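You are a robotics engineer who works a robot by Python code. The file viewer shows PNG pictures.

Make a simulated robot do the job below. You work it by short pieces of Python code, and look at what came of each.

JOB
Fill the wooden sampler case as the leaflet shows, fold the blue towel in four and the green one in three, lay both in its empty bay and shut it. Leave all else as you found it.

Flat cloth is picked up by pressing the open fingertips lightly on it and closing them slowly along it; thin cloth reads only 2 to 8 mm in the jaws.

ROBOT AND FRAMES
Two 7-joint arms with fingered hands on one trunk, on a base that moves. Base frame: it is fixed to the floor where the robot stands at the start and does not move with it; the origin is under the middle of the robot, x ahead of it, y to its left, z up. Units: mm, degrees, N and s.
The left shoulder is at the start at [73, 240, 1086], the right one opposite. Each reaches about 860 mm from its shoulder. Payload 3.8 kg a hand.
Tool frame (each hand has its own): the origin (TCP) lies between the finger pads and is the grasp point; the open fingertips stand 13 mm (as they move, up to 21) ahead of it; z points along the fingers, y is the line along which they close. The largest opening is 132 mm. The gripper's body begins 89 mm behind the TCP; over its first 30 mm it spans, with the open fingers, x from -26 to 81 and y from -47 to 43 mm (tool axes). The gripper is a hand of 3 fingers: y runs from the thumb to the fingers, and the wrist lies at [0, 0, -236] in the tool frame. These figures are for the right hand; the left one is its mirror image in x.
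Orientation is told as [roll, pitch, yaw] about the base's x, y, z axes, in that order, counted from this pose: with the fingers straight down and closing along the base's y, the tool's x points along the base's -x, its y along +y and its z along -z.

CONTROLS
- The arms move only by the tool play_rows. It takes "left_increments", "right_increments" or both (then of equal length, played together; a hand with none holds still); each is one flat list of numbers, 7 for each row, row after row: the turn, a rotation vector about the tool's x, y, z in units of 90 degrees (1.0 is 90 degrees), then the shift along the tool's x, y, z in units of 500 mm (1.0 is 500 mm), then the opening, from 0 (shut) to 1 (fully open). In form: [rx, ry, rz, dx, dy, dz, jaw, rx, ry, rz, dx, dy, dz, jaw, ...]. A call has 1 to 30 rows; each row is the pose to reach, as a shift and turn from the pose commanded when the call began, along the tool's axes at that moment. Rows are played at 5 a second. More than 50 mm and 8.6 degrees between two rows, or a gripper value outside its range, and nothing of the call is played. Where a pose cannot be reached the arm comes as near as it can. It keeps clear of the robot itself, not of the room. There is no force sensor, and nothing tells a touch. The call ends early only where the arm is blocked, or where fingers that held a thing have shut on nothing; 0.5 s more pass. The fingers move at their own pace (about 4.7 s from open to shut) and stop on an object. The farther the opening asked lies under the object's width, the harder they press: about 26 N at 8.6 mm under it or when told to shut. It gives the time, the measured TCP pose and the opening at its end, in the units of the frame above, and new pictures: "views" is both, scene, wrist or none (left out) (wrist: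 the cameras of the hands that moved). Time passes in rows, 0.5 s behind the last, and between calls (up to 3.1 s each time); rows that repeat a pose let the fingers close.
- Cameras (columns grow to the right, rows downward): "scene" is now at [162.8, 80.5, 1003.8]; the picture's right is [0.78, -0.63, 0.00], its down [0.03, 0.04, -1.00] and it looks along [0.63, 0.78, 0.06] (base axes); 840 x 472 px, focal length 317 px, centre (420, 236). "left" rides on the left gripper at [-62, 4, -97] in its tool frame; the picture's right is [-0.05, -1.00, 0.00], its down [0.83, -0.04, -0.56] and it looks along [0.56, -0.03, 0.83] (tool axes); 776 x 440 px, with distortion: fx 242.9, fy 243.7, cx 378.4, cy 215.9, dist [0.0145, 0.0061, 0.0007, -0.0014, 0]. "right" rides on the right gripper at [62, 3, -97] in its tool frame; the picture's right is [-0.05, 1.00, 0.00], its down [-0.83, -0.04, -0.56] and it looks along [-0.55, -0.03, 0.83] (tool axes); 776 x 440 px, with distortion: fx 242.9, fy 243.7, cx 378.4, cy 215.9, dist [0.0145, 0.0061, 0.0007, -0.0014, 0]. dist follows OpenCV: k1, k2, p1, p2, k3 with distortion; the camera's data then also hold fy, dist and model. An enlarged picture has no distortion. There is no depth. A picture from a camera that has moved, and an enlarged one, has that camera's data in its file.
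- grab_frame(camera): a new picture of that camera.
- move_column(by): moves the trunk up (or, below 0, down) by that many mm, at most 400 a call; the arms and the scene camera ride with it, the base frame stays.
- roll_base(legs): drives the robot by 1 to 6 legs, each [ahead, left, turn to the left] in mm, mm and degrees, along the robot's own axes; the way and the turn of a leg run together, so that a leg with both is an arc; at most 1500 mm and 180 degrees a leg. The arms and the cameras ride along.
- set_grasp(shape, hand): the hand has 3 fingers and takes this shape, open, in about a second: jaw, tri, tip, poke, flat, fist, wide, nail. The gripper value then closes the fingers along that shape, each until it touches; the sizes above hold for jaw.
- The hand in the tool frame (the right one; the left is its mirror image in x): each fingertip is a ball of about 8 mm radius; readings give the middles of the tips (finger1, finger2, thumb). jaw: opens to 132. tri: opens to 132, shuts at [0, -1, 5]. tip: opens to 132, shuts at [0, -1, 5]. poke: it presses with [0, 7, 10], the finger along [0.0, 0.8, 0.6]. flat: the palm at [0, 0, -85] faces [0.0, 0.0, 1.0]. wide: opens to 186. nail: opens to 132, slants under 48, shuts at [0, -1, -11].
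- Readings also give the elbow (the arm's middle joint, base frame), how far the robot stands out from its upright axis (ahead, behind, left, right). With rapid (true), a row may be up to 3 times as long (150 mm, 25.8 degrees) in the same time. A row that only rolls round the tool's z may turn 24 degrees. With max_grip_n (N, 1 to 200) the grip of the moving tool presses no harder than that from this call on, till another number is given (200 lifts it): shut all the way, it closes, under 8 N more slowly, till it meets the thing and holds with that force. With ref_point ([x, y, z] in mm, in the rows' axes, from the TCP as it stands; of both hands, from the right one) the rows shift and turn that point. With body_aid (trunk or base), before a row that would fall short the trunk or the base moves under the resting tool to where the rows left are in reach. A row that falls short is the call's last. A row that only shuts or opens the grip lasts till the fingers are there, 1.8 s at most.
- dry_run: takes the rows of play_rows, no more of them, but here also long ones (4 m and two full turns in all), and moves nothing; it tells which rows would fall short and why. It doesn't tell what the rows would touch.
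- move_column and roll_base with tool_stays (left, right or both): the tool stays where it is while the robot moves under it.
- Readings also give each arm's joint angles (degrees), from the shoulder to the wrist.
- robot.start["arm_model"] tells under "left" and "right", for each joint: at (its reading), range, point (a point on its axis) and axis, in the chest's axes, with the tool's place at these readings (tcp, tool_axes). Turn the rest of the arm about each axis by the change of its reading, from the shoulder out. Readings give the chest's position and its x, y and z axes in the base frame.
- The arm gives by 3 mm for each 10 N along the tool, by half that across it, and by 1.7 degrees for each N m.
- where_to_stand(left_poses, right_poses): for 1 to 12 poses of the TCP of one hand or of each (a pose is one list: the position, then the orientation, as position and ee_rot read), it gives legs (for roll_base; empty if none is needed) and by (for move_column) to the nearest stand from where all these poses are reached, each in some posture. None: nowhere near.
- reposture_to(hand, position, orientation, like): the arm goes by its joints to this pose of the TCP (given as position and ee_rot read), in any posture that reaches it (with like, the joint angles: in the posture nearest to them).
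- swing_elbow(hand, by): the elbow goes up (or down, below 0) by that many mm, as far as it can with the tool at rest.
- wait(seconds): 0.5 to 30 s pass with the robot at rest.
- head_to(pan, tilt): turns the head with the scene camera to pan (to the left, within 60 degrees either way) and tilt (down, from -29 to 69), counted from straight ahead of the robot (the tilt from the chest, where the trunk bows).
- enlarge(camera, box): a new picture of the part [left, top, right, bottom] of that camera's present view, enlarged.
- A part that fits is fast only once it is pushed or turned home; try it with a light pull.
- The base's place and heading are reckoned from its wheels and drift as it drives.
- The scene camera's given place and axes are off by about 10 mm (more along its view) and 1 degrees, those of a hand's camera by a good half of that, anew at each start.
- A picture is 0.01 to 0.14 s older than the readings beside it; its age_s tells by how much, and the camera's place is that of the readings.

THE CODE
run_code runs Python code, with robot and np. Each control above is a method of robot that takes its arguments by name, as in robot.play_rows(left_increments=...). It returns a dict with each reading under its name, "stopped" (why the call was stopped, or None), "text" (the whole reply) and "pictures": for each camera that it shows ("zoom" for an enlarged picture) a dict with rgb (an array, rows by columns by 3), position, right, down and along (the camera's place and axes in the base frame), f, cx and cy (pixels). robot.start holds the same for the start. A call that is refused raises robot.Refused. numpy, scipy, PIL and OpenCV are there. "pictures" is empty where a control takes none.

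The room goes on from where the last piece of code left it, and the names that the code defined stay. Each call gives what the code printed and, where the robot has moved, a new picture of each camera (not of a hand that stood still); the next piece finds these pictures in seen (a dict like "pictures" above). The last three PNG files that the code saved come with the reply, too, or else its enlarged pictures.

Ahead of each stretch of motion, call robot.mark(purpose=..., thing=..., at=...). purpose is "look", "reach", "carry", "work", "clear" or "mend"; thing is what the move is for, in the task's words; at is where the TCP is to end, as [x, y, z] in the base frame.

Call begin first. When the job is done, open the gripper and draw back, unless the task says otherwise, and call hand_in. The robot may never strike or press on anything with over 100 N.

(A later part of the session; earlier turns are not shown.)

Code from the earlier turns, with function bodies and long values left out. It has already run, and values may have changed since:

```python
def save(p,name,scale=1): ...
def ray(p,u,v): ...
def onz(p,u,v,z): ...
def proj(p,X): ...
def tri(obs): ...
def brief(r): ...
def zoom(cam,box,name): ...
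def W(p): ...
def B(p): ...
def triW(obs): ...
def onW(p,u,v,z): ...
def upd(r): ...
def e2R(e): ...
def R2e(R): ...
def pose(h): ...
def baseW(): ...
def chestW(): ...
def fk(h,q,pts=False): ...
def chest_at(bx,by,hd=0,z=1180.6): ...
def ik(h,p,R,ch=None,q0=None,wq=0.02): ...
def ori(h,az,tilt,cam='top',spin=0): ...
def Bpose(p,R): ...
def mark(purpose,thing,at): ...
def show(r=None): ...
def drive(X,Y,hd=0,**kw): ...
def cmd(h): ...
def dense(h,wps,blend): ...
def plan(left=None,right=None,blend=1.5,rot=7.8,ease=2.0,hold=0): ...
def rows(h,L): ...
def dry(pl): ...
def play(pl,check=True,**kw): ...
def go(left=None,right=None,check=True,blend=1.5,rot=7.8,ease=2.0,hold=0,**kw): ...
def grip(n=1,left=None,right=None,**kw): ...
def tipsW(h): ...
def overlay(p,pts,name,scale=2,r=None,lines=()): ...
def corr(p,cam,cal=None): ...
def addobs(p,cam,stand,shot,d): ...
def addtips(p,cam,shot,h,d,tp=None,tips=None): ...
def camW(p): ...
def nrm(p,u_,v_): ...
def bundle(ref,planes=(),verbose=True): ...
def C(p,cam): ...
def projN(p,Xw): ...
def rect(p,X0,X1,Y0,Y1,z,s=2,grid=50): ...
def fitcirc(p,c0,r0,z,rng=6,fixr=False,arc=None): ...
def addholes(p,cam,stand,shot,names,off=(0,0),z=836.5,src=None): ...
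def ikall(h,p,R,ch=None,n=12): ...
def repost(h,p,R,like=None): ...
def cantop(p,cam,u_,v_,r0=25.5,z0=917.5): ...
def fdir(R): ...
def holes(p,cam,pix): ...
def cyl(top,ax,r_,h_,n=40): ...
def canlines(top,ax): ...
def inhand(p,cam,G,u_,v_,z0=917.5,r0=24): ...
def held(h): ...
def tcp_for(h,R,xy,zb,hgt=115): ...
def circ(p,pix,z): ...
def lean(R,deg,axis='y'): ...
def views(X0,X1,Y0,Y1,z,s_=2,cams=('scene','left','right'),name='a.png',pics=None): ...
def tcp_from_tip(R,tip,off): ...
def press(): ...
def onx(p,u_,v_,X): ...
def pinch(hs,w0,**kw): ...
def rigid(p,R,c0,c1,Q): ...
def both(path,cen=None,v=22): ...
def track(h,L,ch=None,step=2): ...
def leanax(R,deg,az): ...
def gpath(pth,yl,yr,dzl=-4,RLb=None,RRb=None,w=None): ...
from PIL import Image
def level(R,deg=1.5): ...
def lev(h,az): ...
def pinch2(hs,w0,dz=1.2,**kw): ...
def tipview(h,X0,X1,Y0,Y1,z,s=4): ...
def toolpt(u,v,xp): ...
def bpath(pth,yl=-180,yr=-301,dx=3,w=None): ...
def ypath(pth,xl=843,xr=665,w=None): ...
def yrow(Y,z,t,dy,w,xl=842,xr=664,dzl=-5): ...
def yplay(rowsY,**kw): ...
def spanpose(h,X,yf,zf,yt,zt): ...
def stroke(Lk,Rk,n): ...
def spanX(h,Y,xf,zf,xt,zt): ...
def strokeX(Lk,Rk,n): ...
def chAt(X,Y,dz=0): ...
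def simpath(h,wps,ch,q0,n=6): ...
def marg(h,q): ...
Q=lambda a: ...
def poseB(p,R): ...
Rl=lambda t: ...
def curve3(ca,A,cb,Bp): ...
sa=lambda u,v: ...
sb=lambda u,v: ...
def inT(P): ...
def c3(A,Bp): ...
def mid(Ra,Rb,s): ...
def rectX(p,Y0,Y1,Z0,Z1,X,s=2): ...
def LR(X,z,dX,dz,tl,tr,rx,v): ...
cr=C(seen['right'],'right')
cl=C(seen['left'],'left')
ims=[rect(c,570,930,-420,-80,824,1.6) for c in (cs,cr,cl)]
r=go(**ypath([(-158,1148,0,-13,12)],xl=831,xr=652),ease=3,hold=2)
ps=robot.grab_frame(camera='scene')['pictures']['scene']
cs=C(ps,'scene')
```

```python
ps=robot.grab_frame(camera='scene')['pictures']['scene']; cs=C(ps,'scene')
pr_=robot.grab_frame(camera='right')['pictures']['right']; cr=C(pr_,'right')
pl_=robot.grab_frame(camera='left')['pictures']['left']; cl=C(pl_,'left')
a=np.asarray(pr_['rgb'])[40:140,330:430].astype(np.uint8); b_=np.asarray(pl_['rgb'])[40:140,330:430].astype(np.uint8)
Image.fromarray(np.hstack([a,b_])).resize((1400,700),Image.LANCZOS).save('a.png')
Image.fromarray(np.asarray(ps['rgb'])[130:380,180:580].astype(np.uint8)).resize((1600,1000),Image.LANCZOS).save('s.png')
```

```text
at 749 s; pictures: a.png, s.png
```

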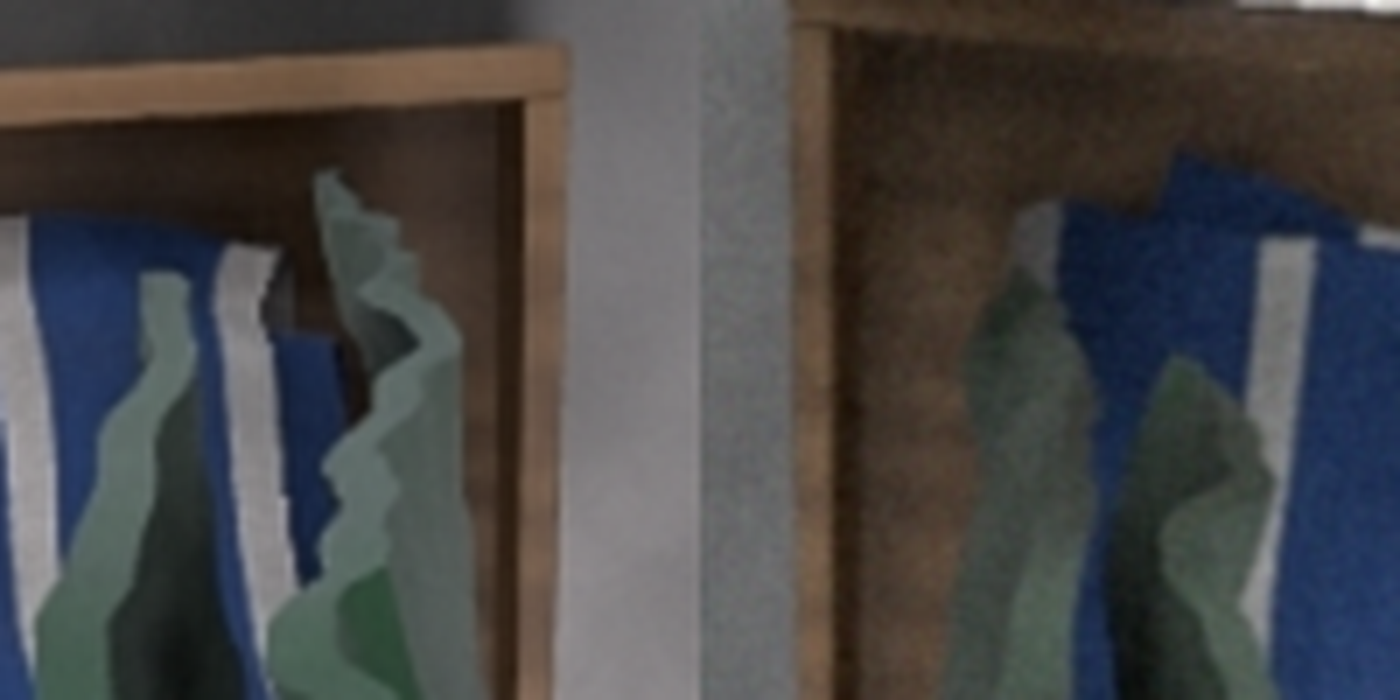

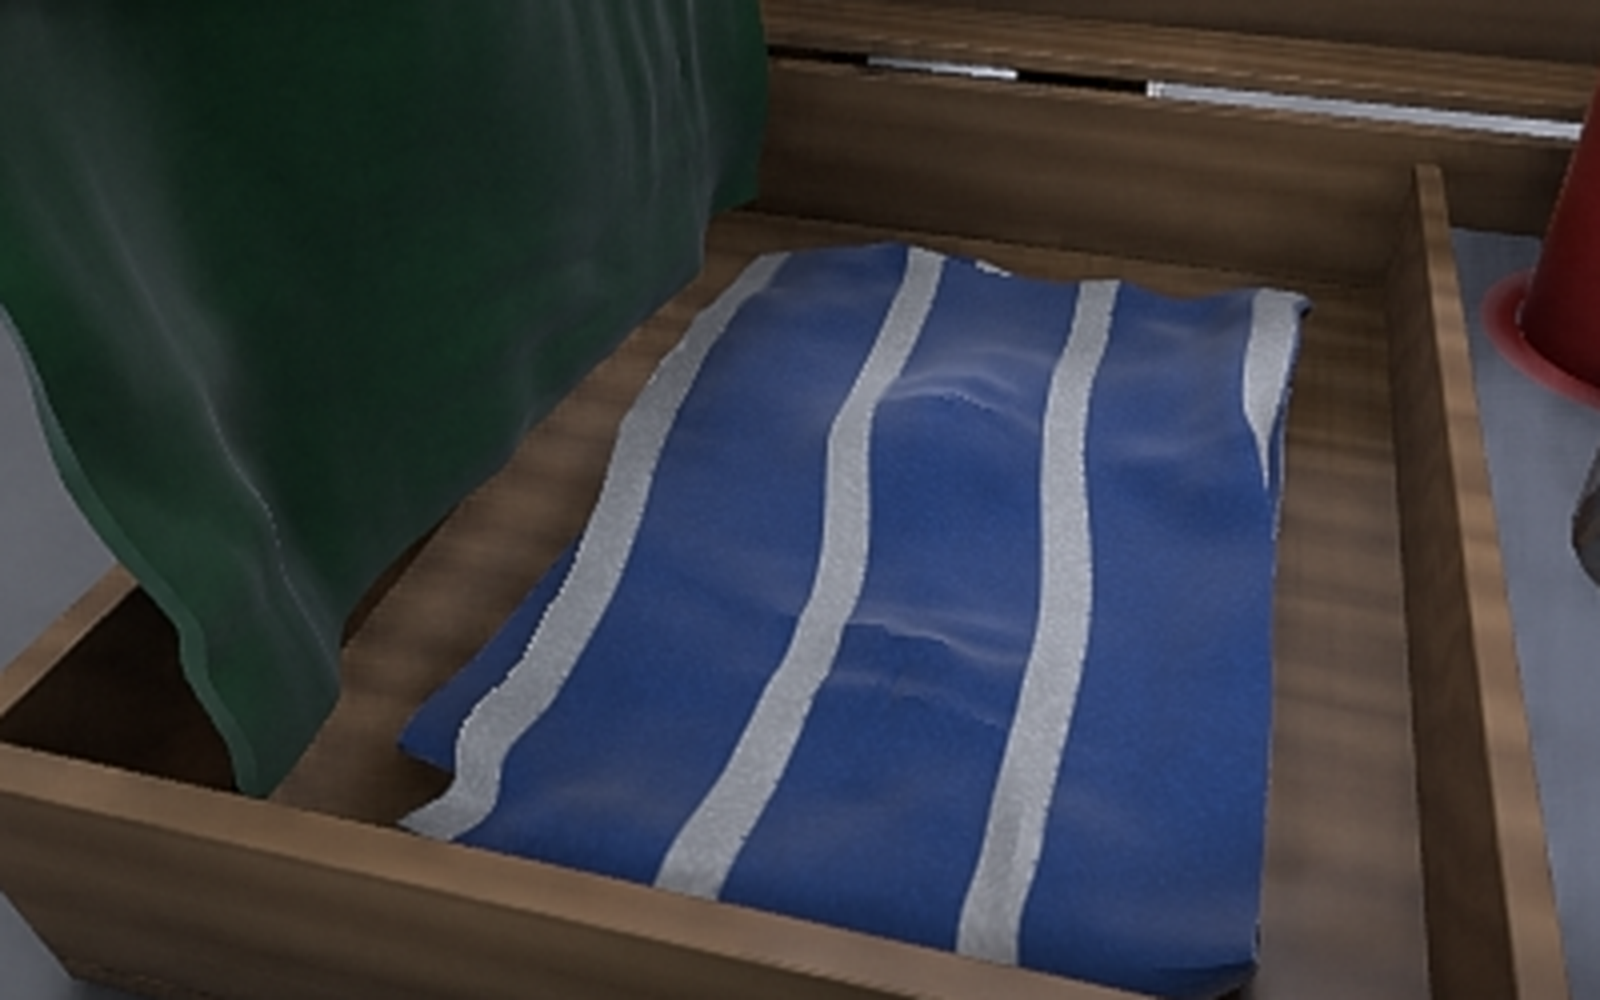

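```python
S=lambda u,v:(cs,180+u/4-0.375,130+v/4-0.375); Rr=lambda u,v:(cr,330+u/7-0.43,40+v/7-0.43); Ll=lambda u,v:(cl,330+(u-700)/7-0.43,40+v/7-0.43)
print('green near',triW([S(255,795),Rr(328,172)])); print('green far',triW([S(756,200),Ll(1025,265)]))
print('blue near corner top',triW([S(400,822),Rr(280,250)])); print('blue lower corner',triW([S(400,745),Rr(338,338)])); print('blue far corner',triW([S(765,254),Ll(1020,203)]))
```

```text
green near (array([ 614.3, -152.1,  849.1]), [1.0, 1.0])
green far (array([ 861.3, -160.9,  838.1]), [2.3, 2.3])
blue near corner top (array([ 628.8, -163.3,  823.9]), [1.4, 1.4])
blue lower corner (array([ 646.3, -152.2,  822.3]), [1.6, 1.6])
blue far corner (array([ 870.8, -158.5,  812.2]), [2.4, 2.4])
at 749 s; pictures: none, as the robot has not moved
```

```python
r=go(**ypath([(-174,1137,0,-10,8),(-200,1118,0,-10,9),(-245,1076,0,-11,12)],xl=836,xr=657),blend=1.0,ease=2)
ps=robot.grab_frame(camera='scene')['pictures']['scene']; cs=C(ps,'scene')
Image.fromarray(np.asarray(ps['rgb'])[130:380,180:580].astype(np.uint8)).resize((1600,1000),Image.LANCZOS).save('s.png')
```

```text
14 rows: every row is in reach
left [ 835.8 -257.  1070.6] z [0.0, 0.02, -1.0] y [-0.0, 1.0, 0.02] w 8.2 q [111, 36, -83, 65, -74, 93, -39] elb [ 627.3  -48.4 1288.9]
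right [ 656.8 -245.7 1076.4] z [0.0, 0.03, -1.0] y [0.01, 1.0, 0.03] w 8.6 q [111, 27, -69, 93, 104, -93, 2] elb [ 634.9 -549.5 1282. ]
base [ 289.7 -326.8    0.5] chest [ 277.7 -327.2 1180. ] t 752.1
at 752 s; pictures: scene, right, left, s.png
```

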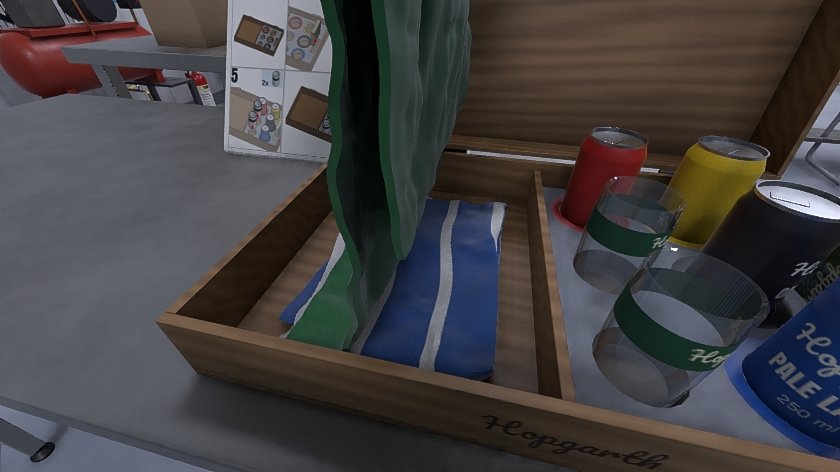

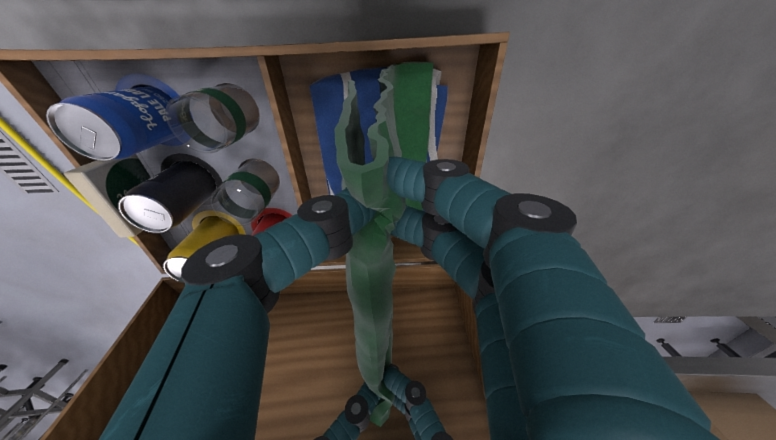

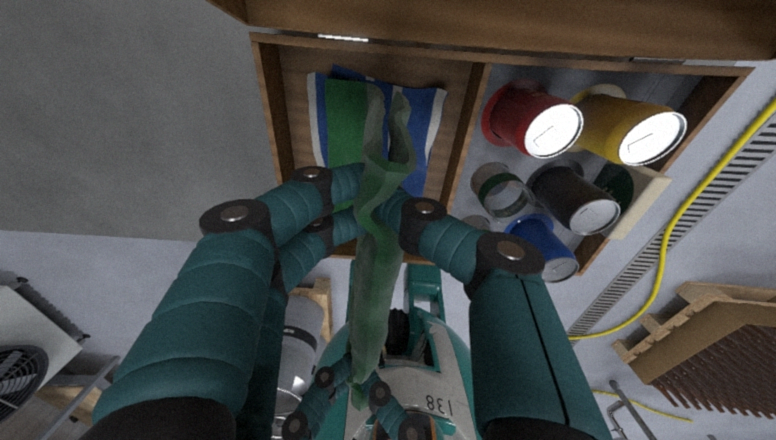

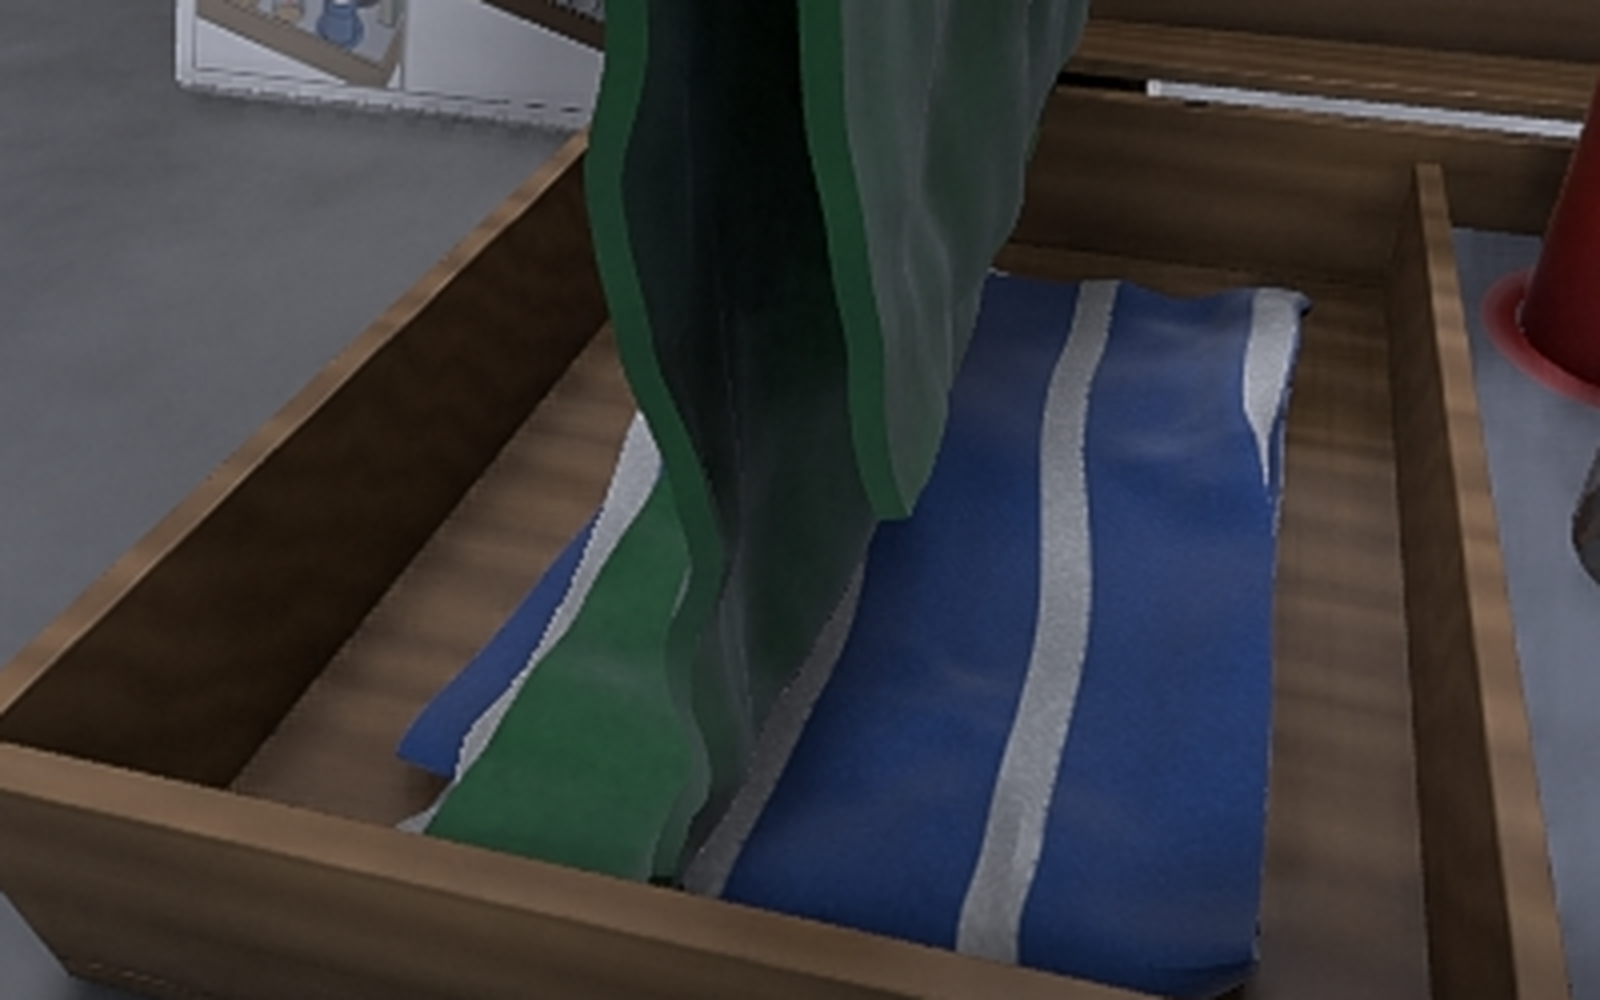

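```python
cr=C(seen['right'],'right'); cl=C(seen['left'],'left')
Image.fromarray(np.hstack([rect(cr,590,900,-390,-100,828,2.6),rect(cl,590,900,-390,-100,823,2.6)])).save('a.png')
print('T near corner',triW([S(895,518),(cr,352,81)]))
```

```text
T near corner (array([ 624.8, -263.8,  925. ]), [1.5, 1.5])
at 752 s; pictures: a.png
```

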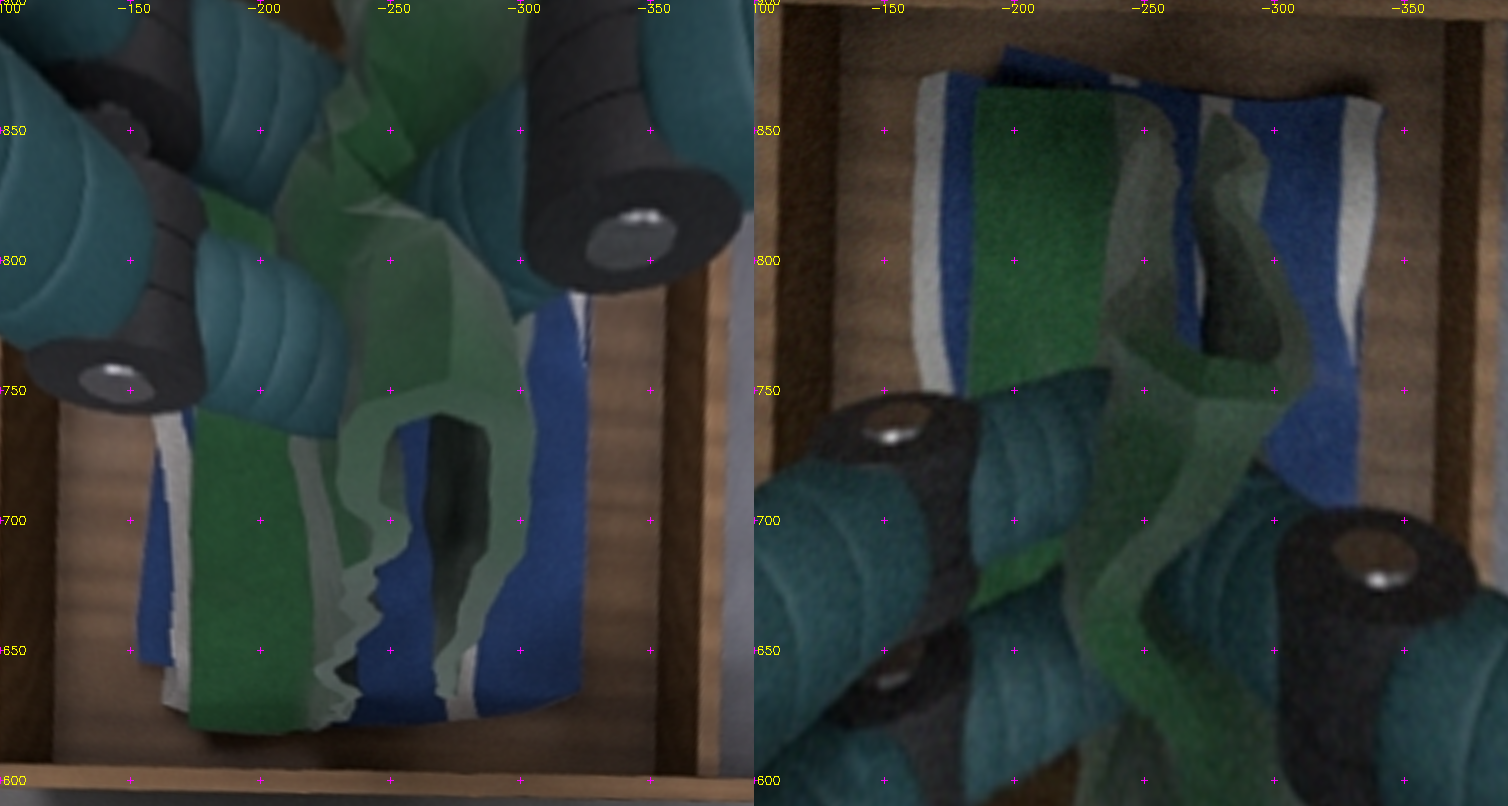

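```python
mark('work','green towel',[657,-200,860])
r=go(**ypath([(-326,997,0,-13,13),(-305,980,0,-13,9),(-272,942,0,-13,11)],xl=836,xr=657),blend=1.0,ease=2)
ps=robot.grab_frame(camera='scene')['pictures']['scene']; cs=C(ps,'scene')
Image.fromarray(np.asarray(ps['rgb'])[150:400,220:620].astype(np.uint8)).resize((1600,1000),Image.LANCZOS).save('s.png')
```

```text
19 rows: every row is in reach
left [ 835.7 -285.6  936.5] z [-0.0, 0.03, -1.0] y [-0.0, 1.0, 0.03] w 8.2 q [100, 29, -88, 64, -80, 81, -36] elb [ 640.3  -71.  1220.1]
right [ 656.8 -273.   942.5] z [-0.0, 0.03, -1.0] y [-0.0, 1.0, 0.03] w 8.6 q [97, 28, -78, 101, 91, -84, 3] elb [ 645.  -576.5 1204.1]
base [ 289.7 -326.8    0.5] chest [ 277.  -327.2 1180.4] t 756.5
at 756 s; pictures: scene, right, left, s.png
```

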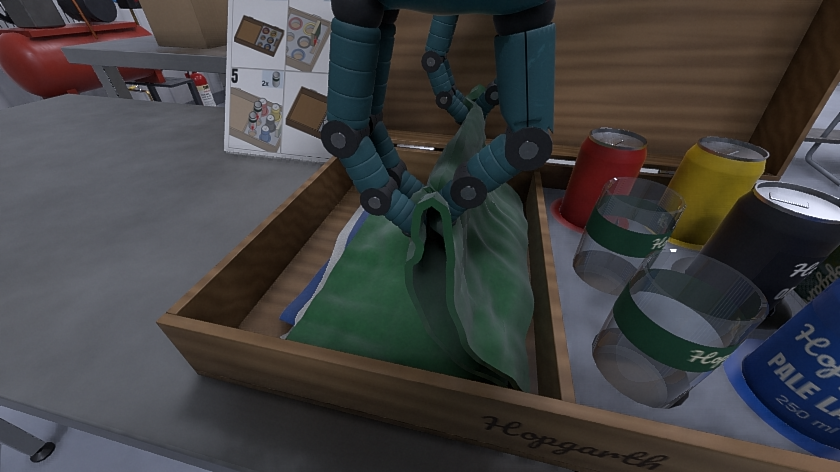

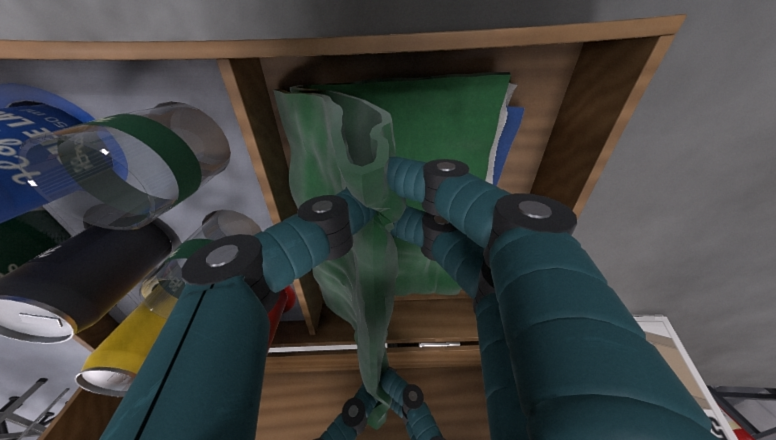

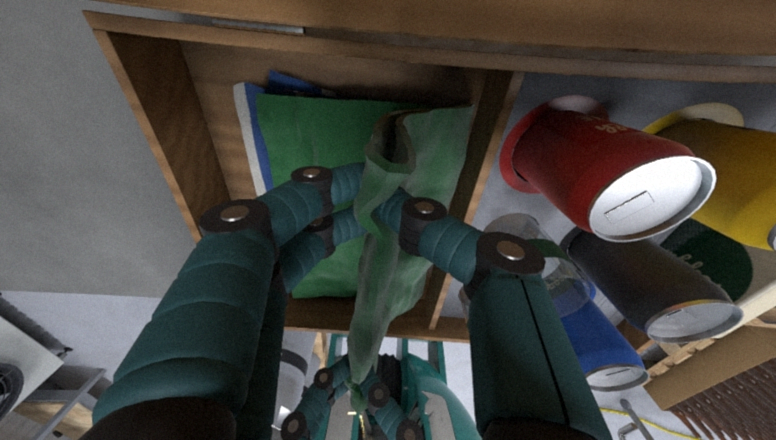

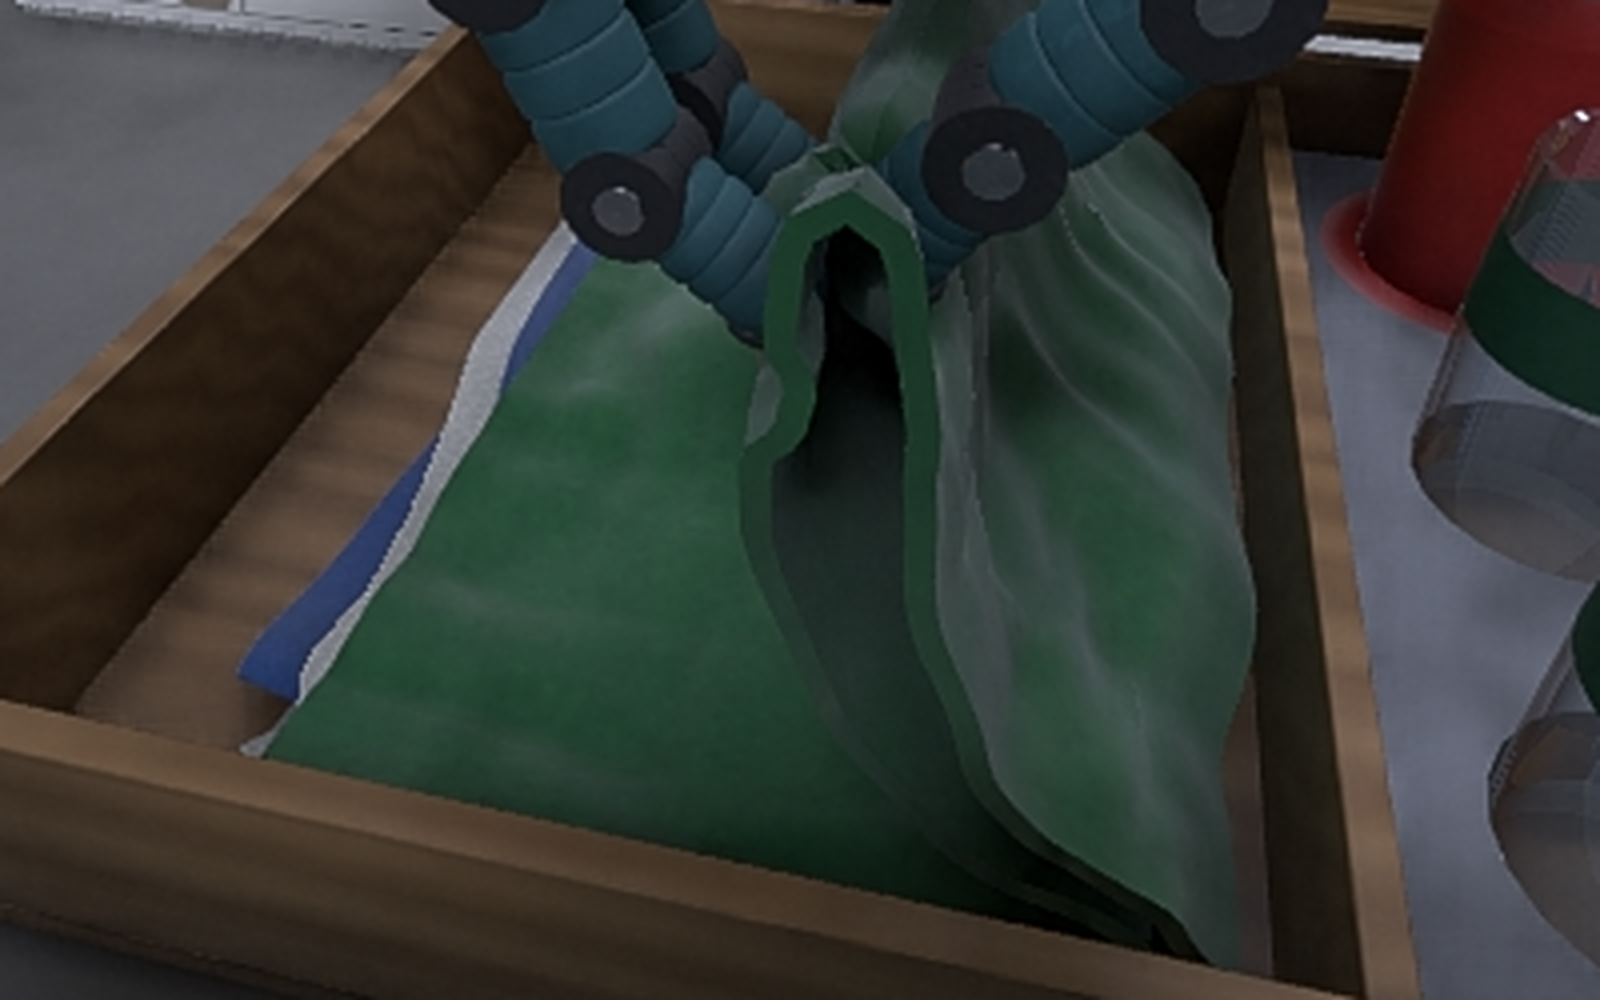

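```python
cr=C(seen['right'],'right'); cl=C(seen['left'],'left')
Image.fromarray(np.hstack([rect(cr,590,900,-390,-100,832,2.6),rect(cl,590,900,-390,-100,827,2.6)])).save('a.png')
z1=zoom('right',[250,55,420,150],'z1.png'); z2=zoom('left',[340,70,510,165],'z2.png')
```

```text
at 756 s; pictures: a.png, z1.png, z2.png
```

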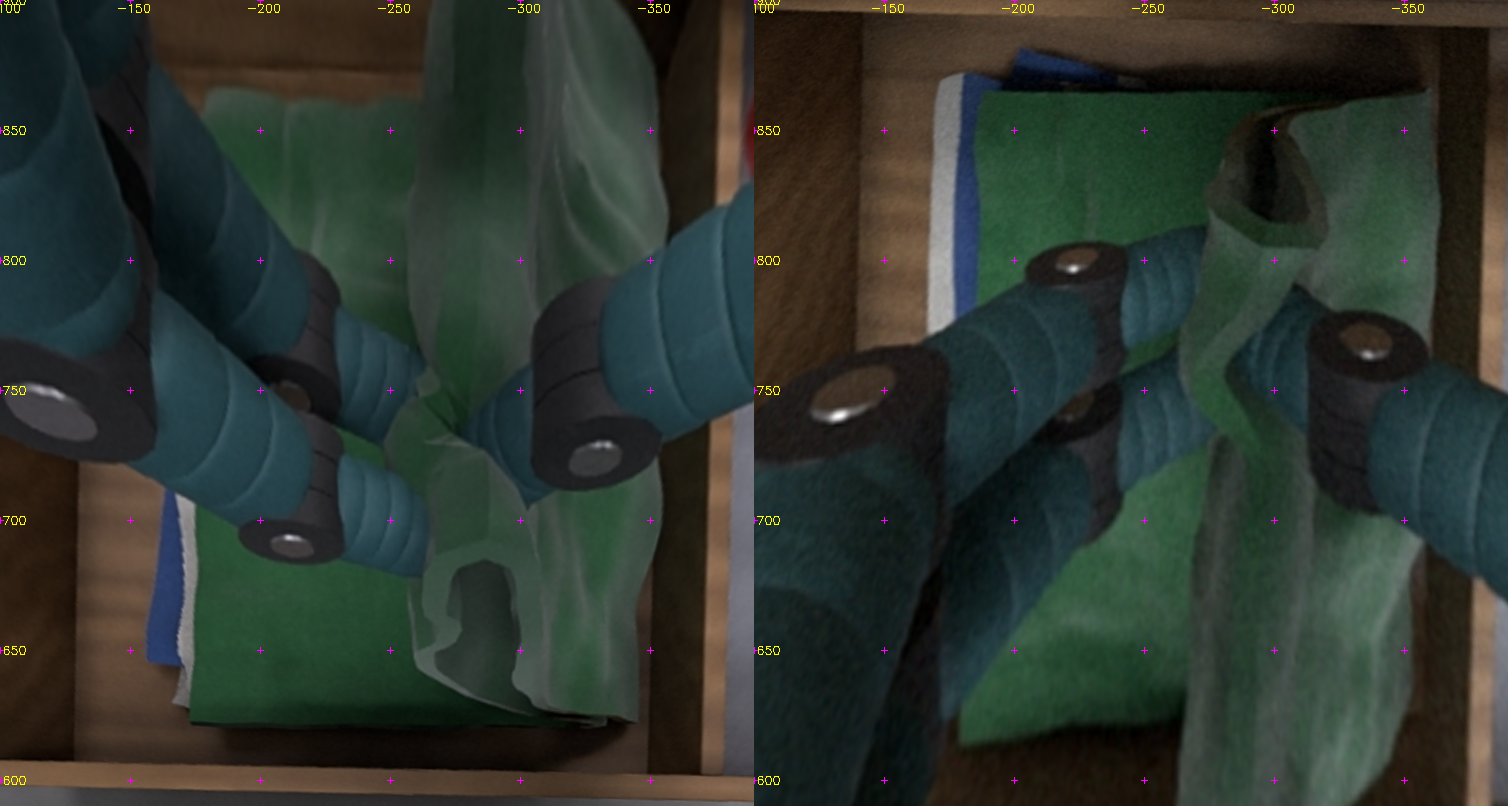

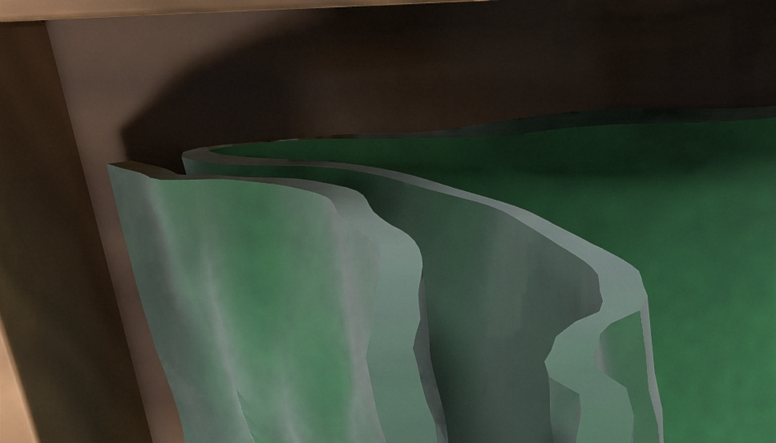

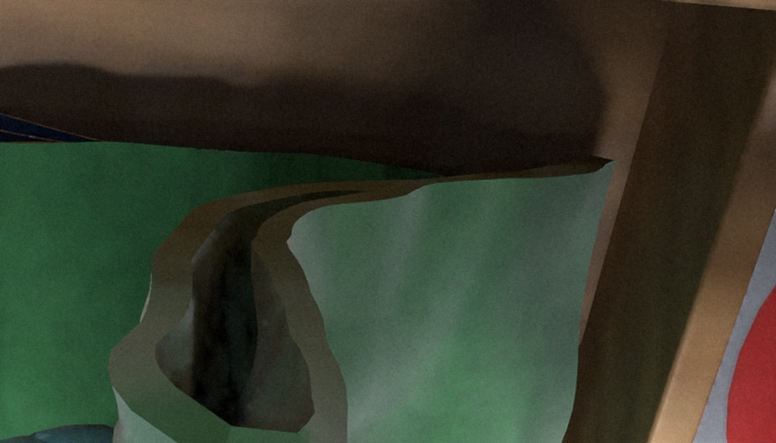

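```python
r=go(**ypath([(-230,902,-10,-13,12),(-203,873,-19,-13,10),(-190,861,-22,-13,7)],xl=836,xr=657),blend=1.0,ease=2)
print(press())
cr=C(robot.grab_frame(camera='right')['pictures']['right'],'right'); cl=C(robot.grab_frame(camera='left')['pictures']['left'],'left')
ps=robot.grab_frame(camera='scene')['pictures']['scene']; cs=C(ps,'scene')
Image.fromarray(np.asarray(ps['rgb'])[150:400,180:580].astype(np.uint8)).resize((1600,1000),Image.LANCZOS).save('s.png')
Image.fromarray(np.hstack([rect(cr,590,900,-390,-100,836,2.6),rect(cl,590,900,-390,-100,830,2.6)])).save('a.png')
```

```text
14 rows: every row is in reach
left [ 835.7 -204.2  855.8] z [0.0, -0.35, -0.94] y [0.0, 0.94, -0.35] w 8.2 q [82, 47, -81, 74, -75, 62, -53] elb [ 605.7   54.  1155.1]
right [ 656.8 -190.2  861.3] z [0.0, -0.35, -0.94] y [0.0, 0.94, -0.35] w 7.9 q [101, -8, -89, 56, 92, -95, -6] elb [ 593.5 -389.8 1159.8]
base [ 289.8 -326.8    0.5] chest [ 277.3 -327.2 1180.3] t 759.6
{'left': [-0.3, -1.2, -0.2], 'right': [-0.2, -0.2, 0.3]}
at 760 s; pictures: scene, right, left, s.png, a.png
```

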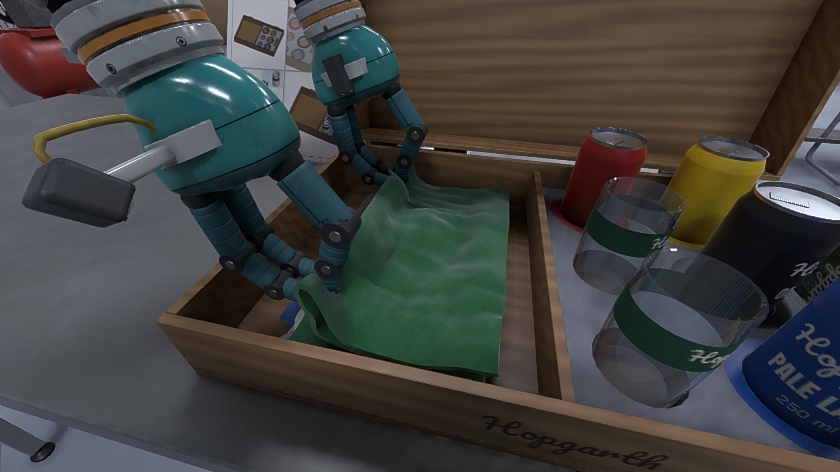

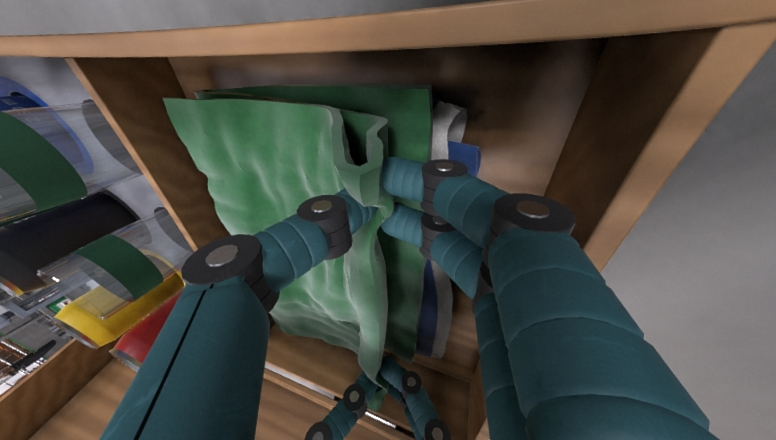

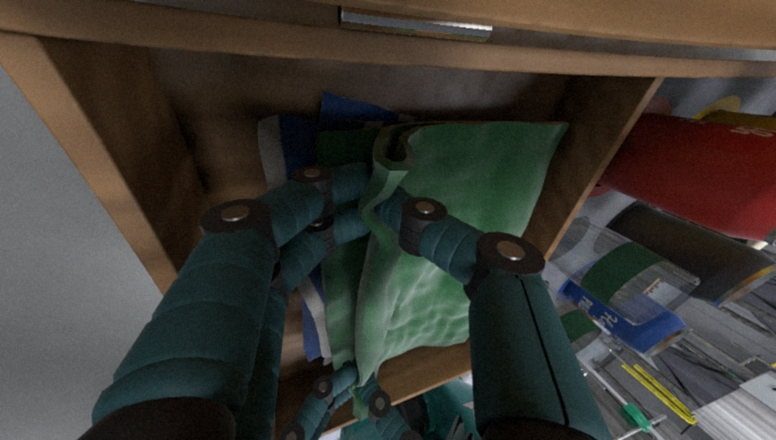

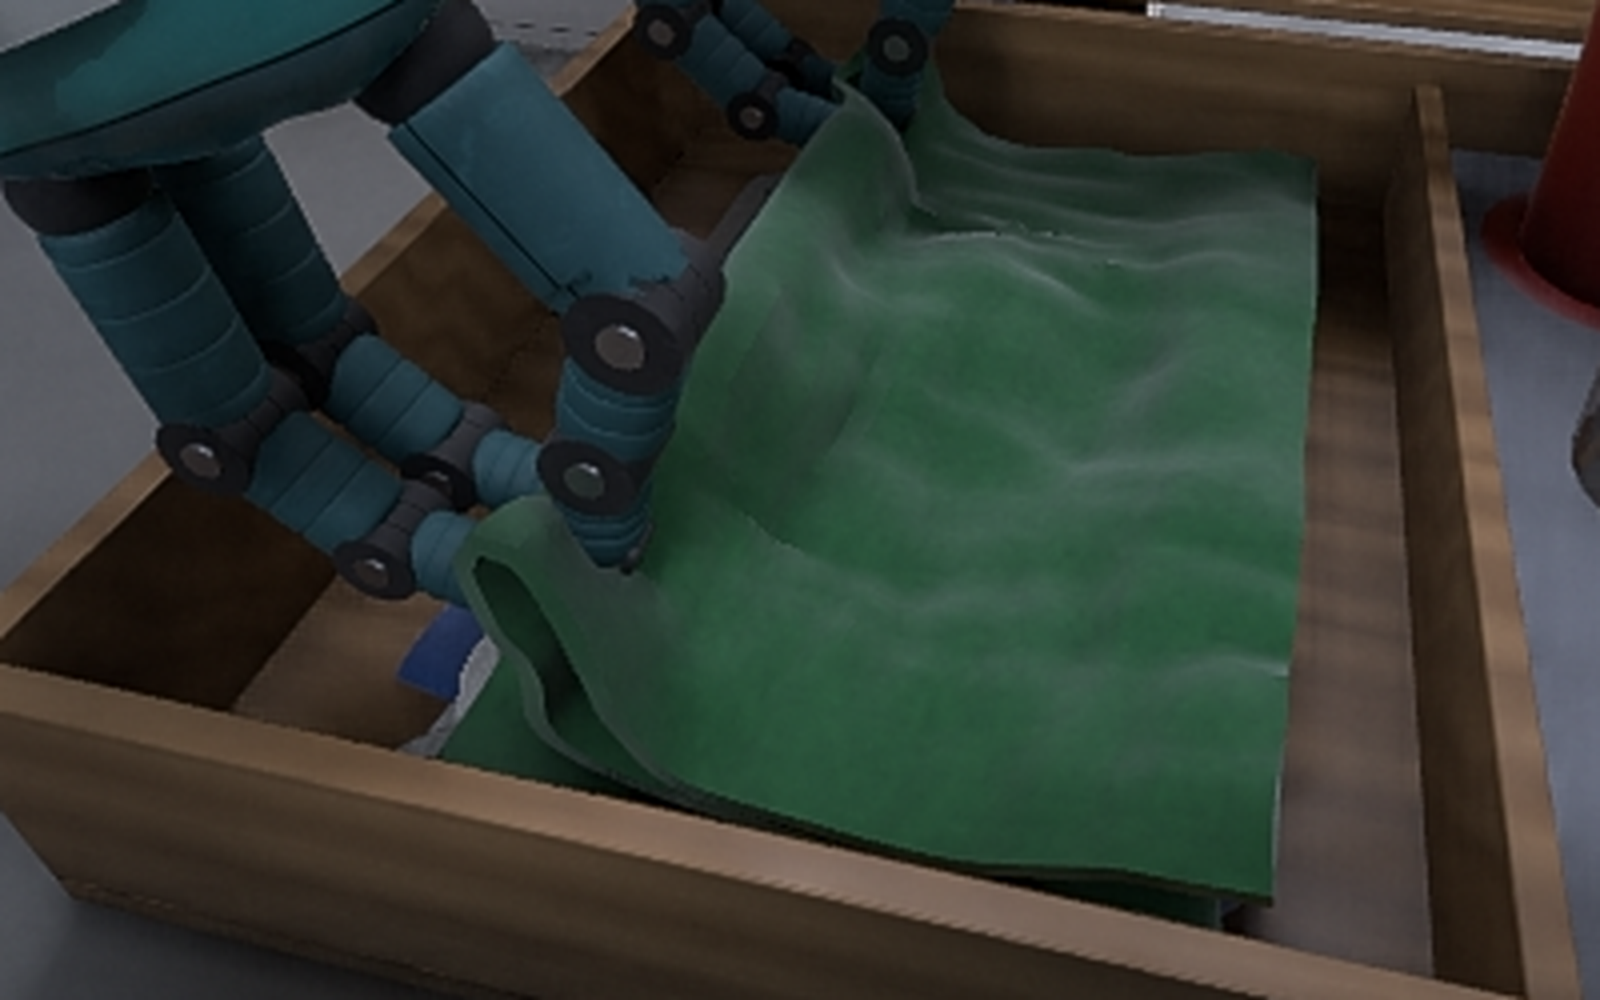

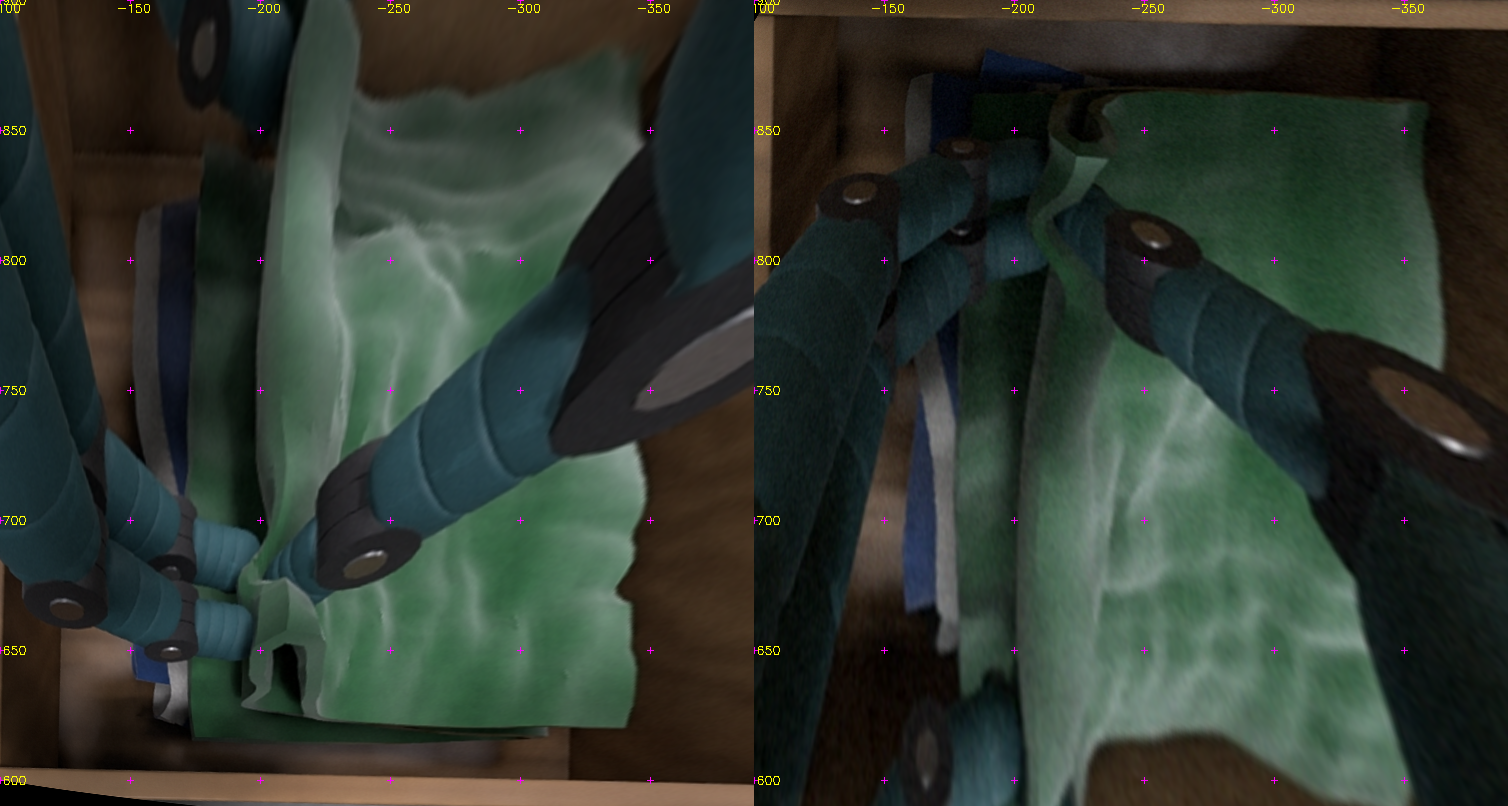

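```python
mark('clear','green towel',[657,-140,960])
r=grip(1,left=26,right=26)
r=go(**ypath([(-172,895,-22,-13,9),(-140,965,-18,-13,22)],xl=832,xr=657),blend=1.0,ease=2)
ps=robot.grab_frame(camera='scene')['pictures']['scene']; cs=C(ps,'scene')
Image.fromarray(np.asarray(ps['rgb'])[150:400,180:580].astype(np.uint8)).resize((1600,1000),Image.LANCZOS).save('s.png')
cr=C(robot.grab_frame(camera='right')['pictures']['right'],'right'); cl=C(robot.grab_frame(camera='left')['pictures']['left'],'left')
Image.fromarray(np.hstack([rect(cr,590,900,-390,-100,842,2.6),rect(cl,590,900,-390,-100,836,2.6)])).save('a.png')
```

```text
{'left': (26.1, [[-13.1, 19.8, 5.1], [11.7, 20.6, 4.6], [0.0, -21.5, 4.2]]), 'right': (26.4, [[11.8, 21.9, 6.1], [-11.3, 21.4, 5.0], [0.2, -23.1, 3.7]])}
10 rows: every row is in reach
left [ 831.7 -154.5  959.9] z [0.0, -0.29, -0.96] y [0.0, 0.96, -0.29] w 25.7 q [90, 57, -78, 80, -72, 73, -51] elb [ 588.8   86.6 1214.9]
right [ 657.3 -140.6  965.5] z [0.0, -0.29, -0.96] y [0.0, 0.96, -0.29] w 26.4 q [112, -10, -80, 47, 97, -101, -10] elb [ 574.6 -359.7 1216.1]
base [ 289.7 -326.8    0.5] chest [ 277.3 -327.1 1180.3] t 763.3
at 763 s; pictures: scene, right, left, s.png, a.png
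```

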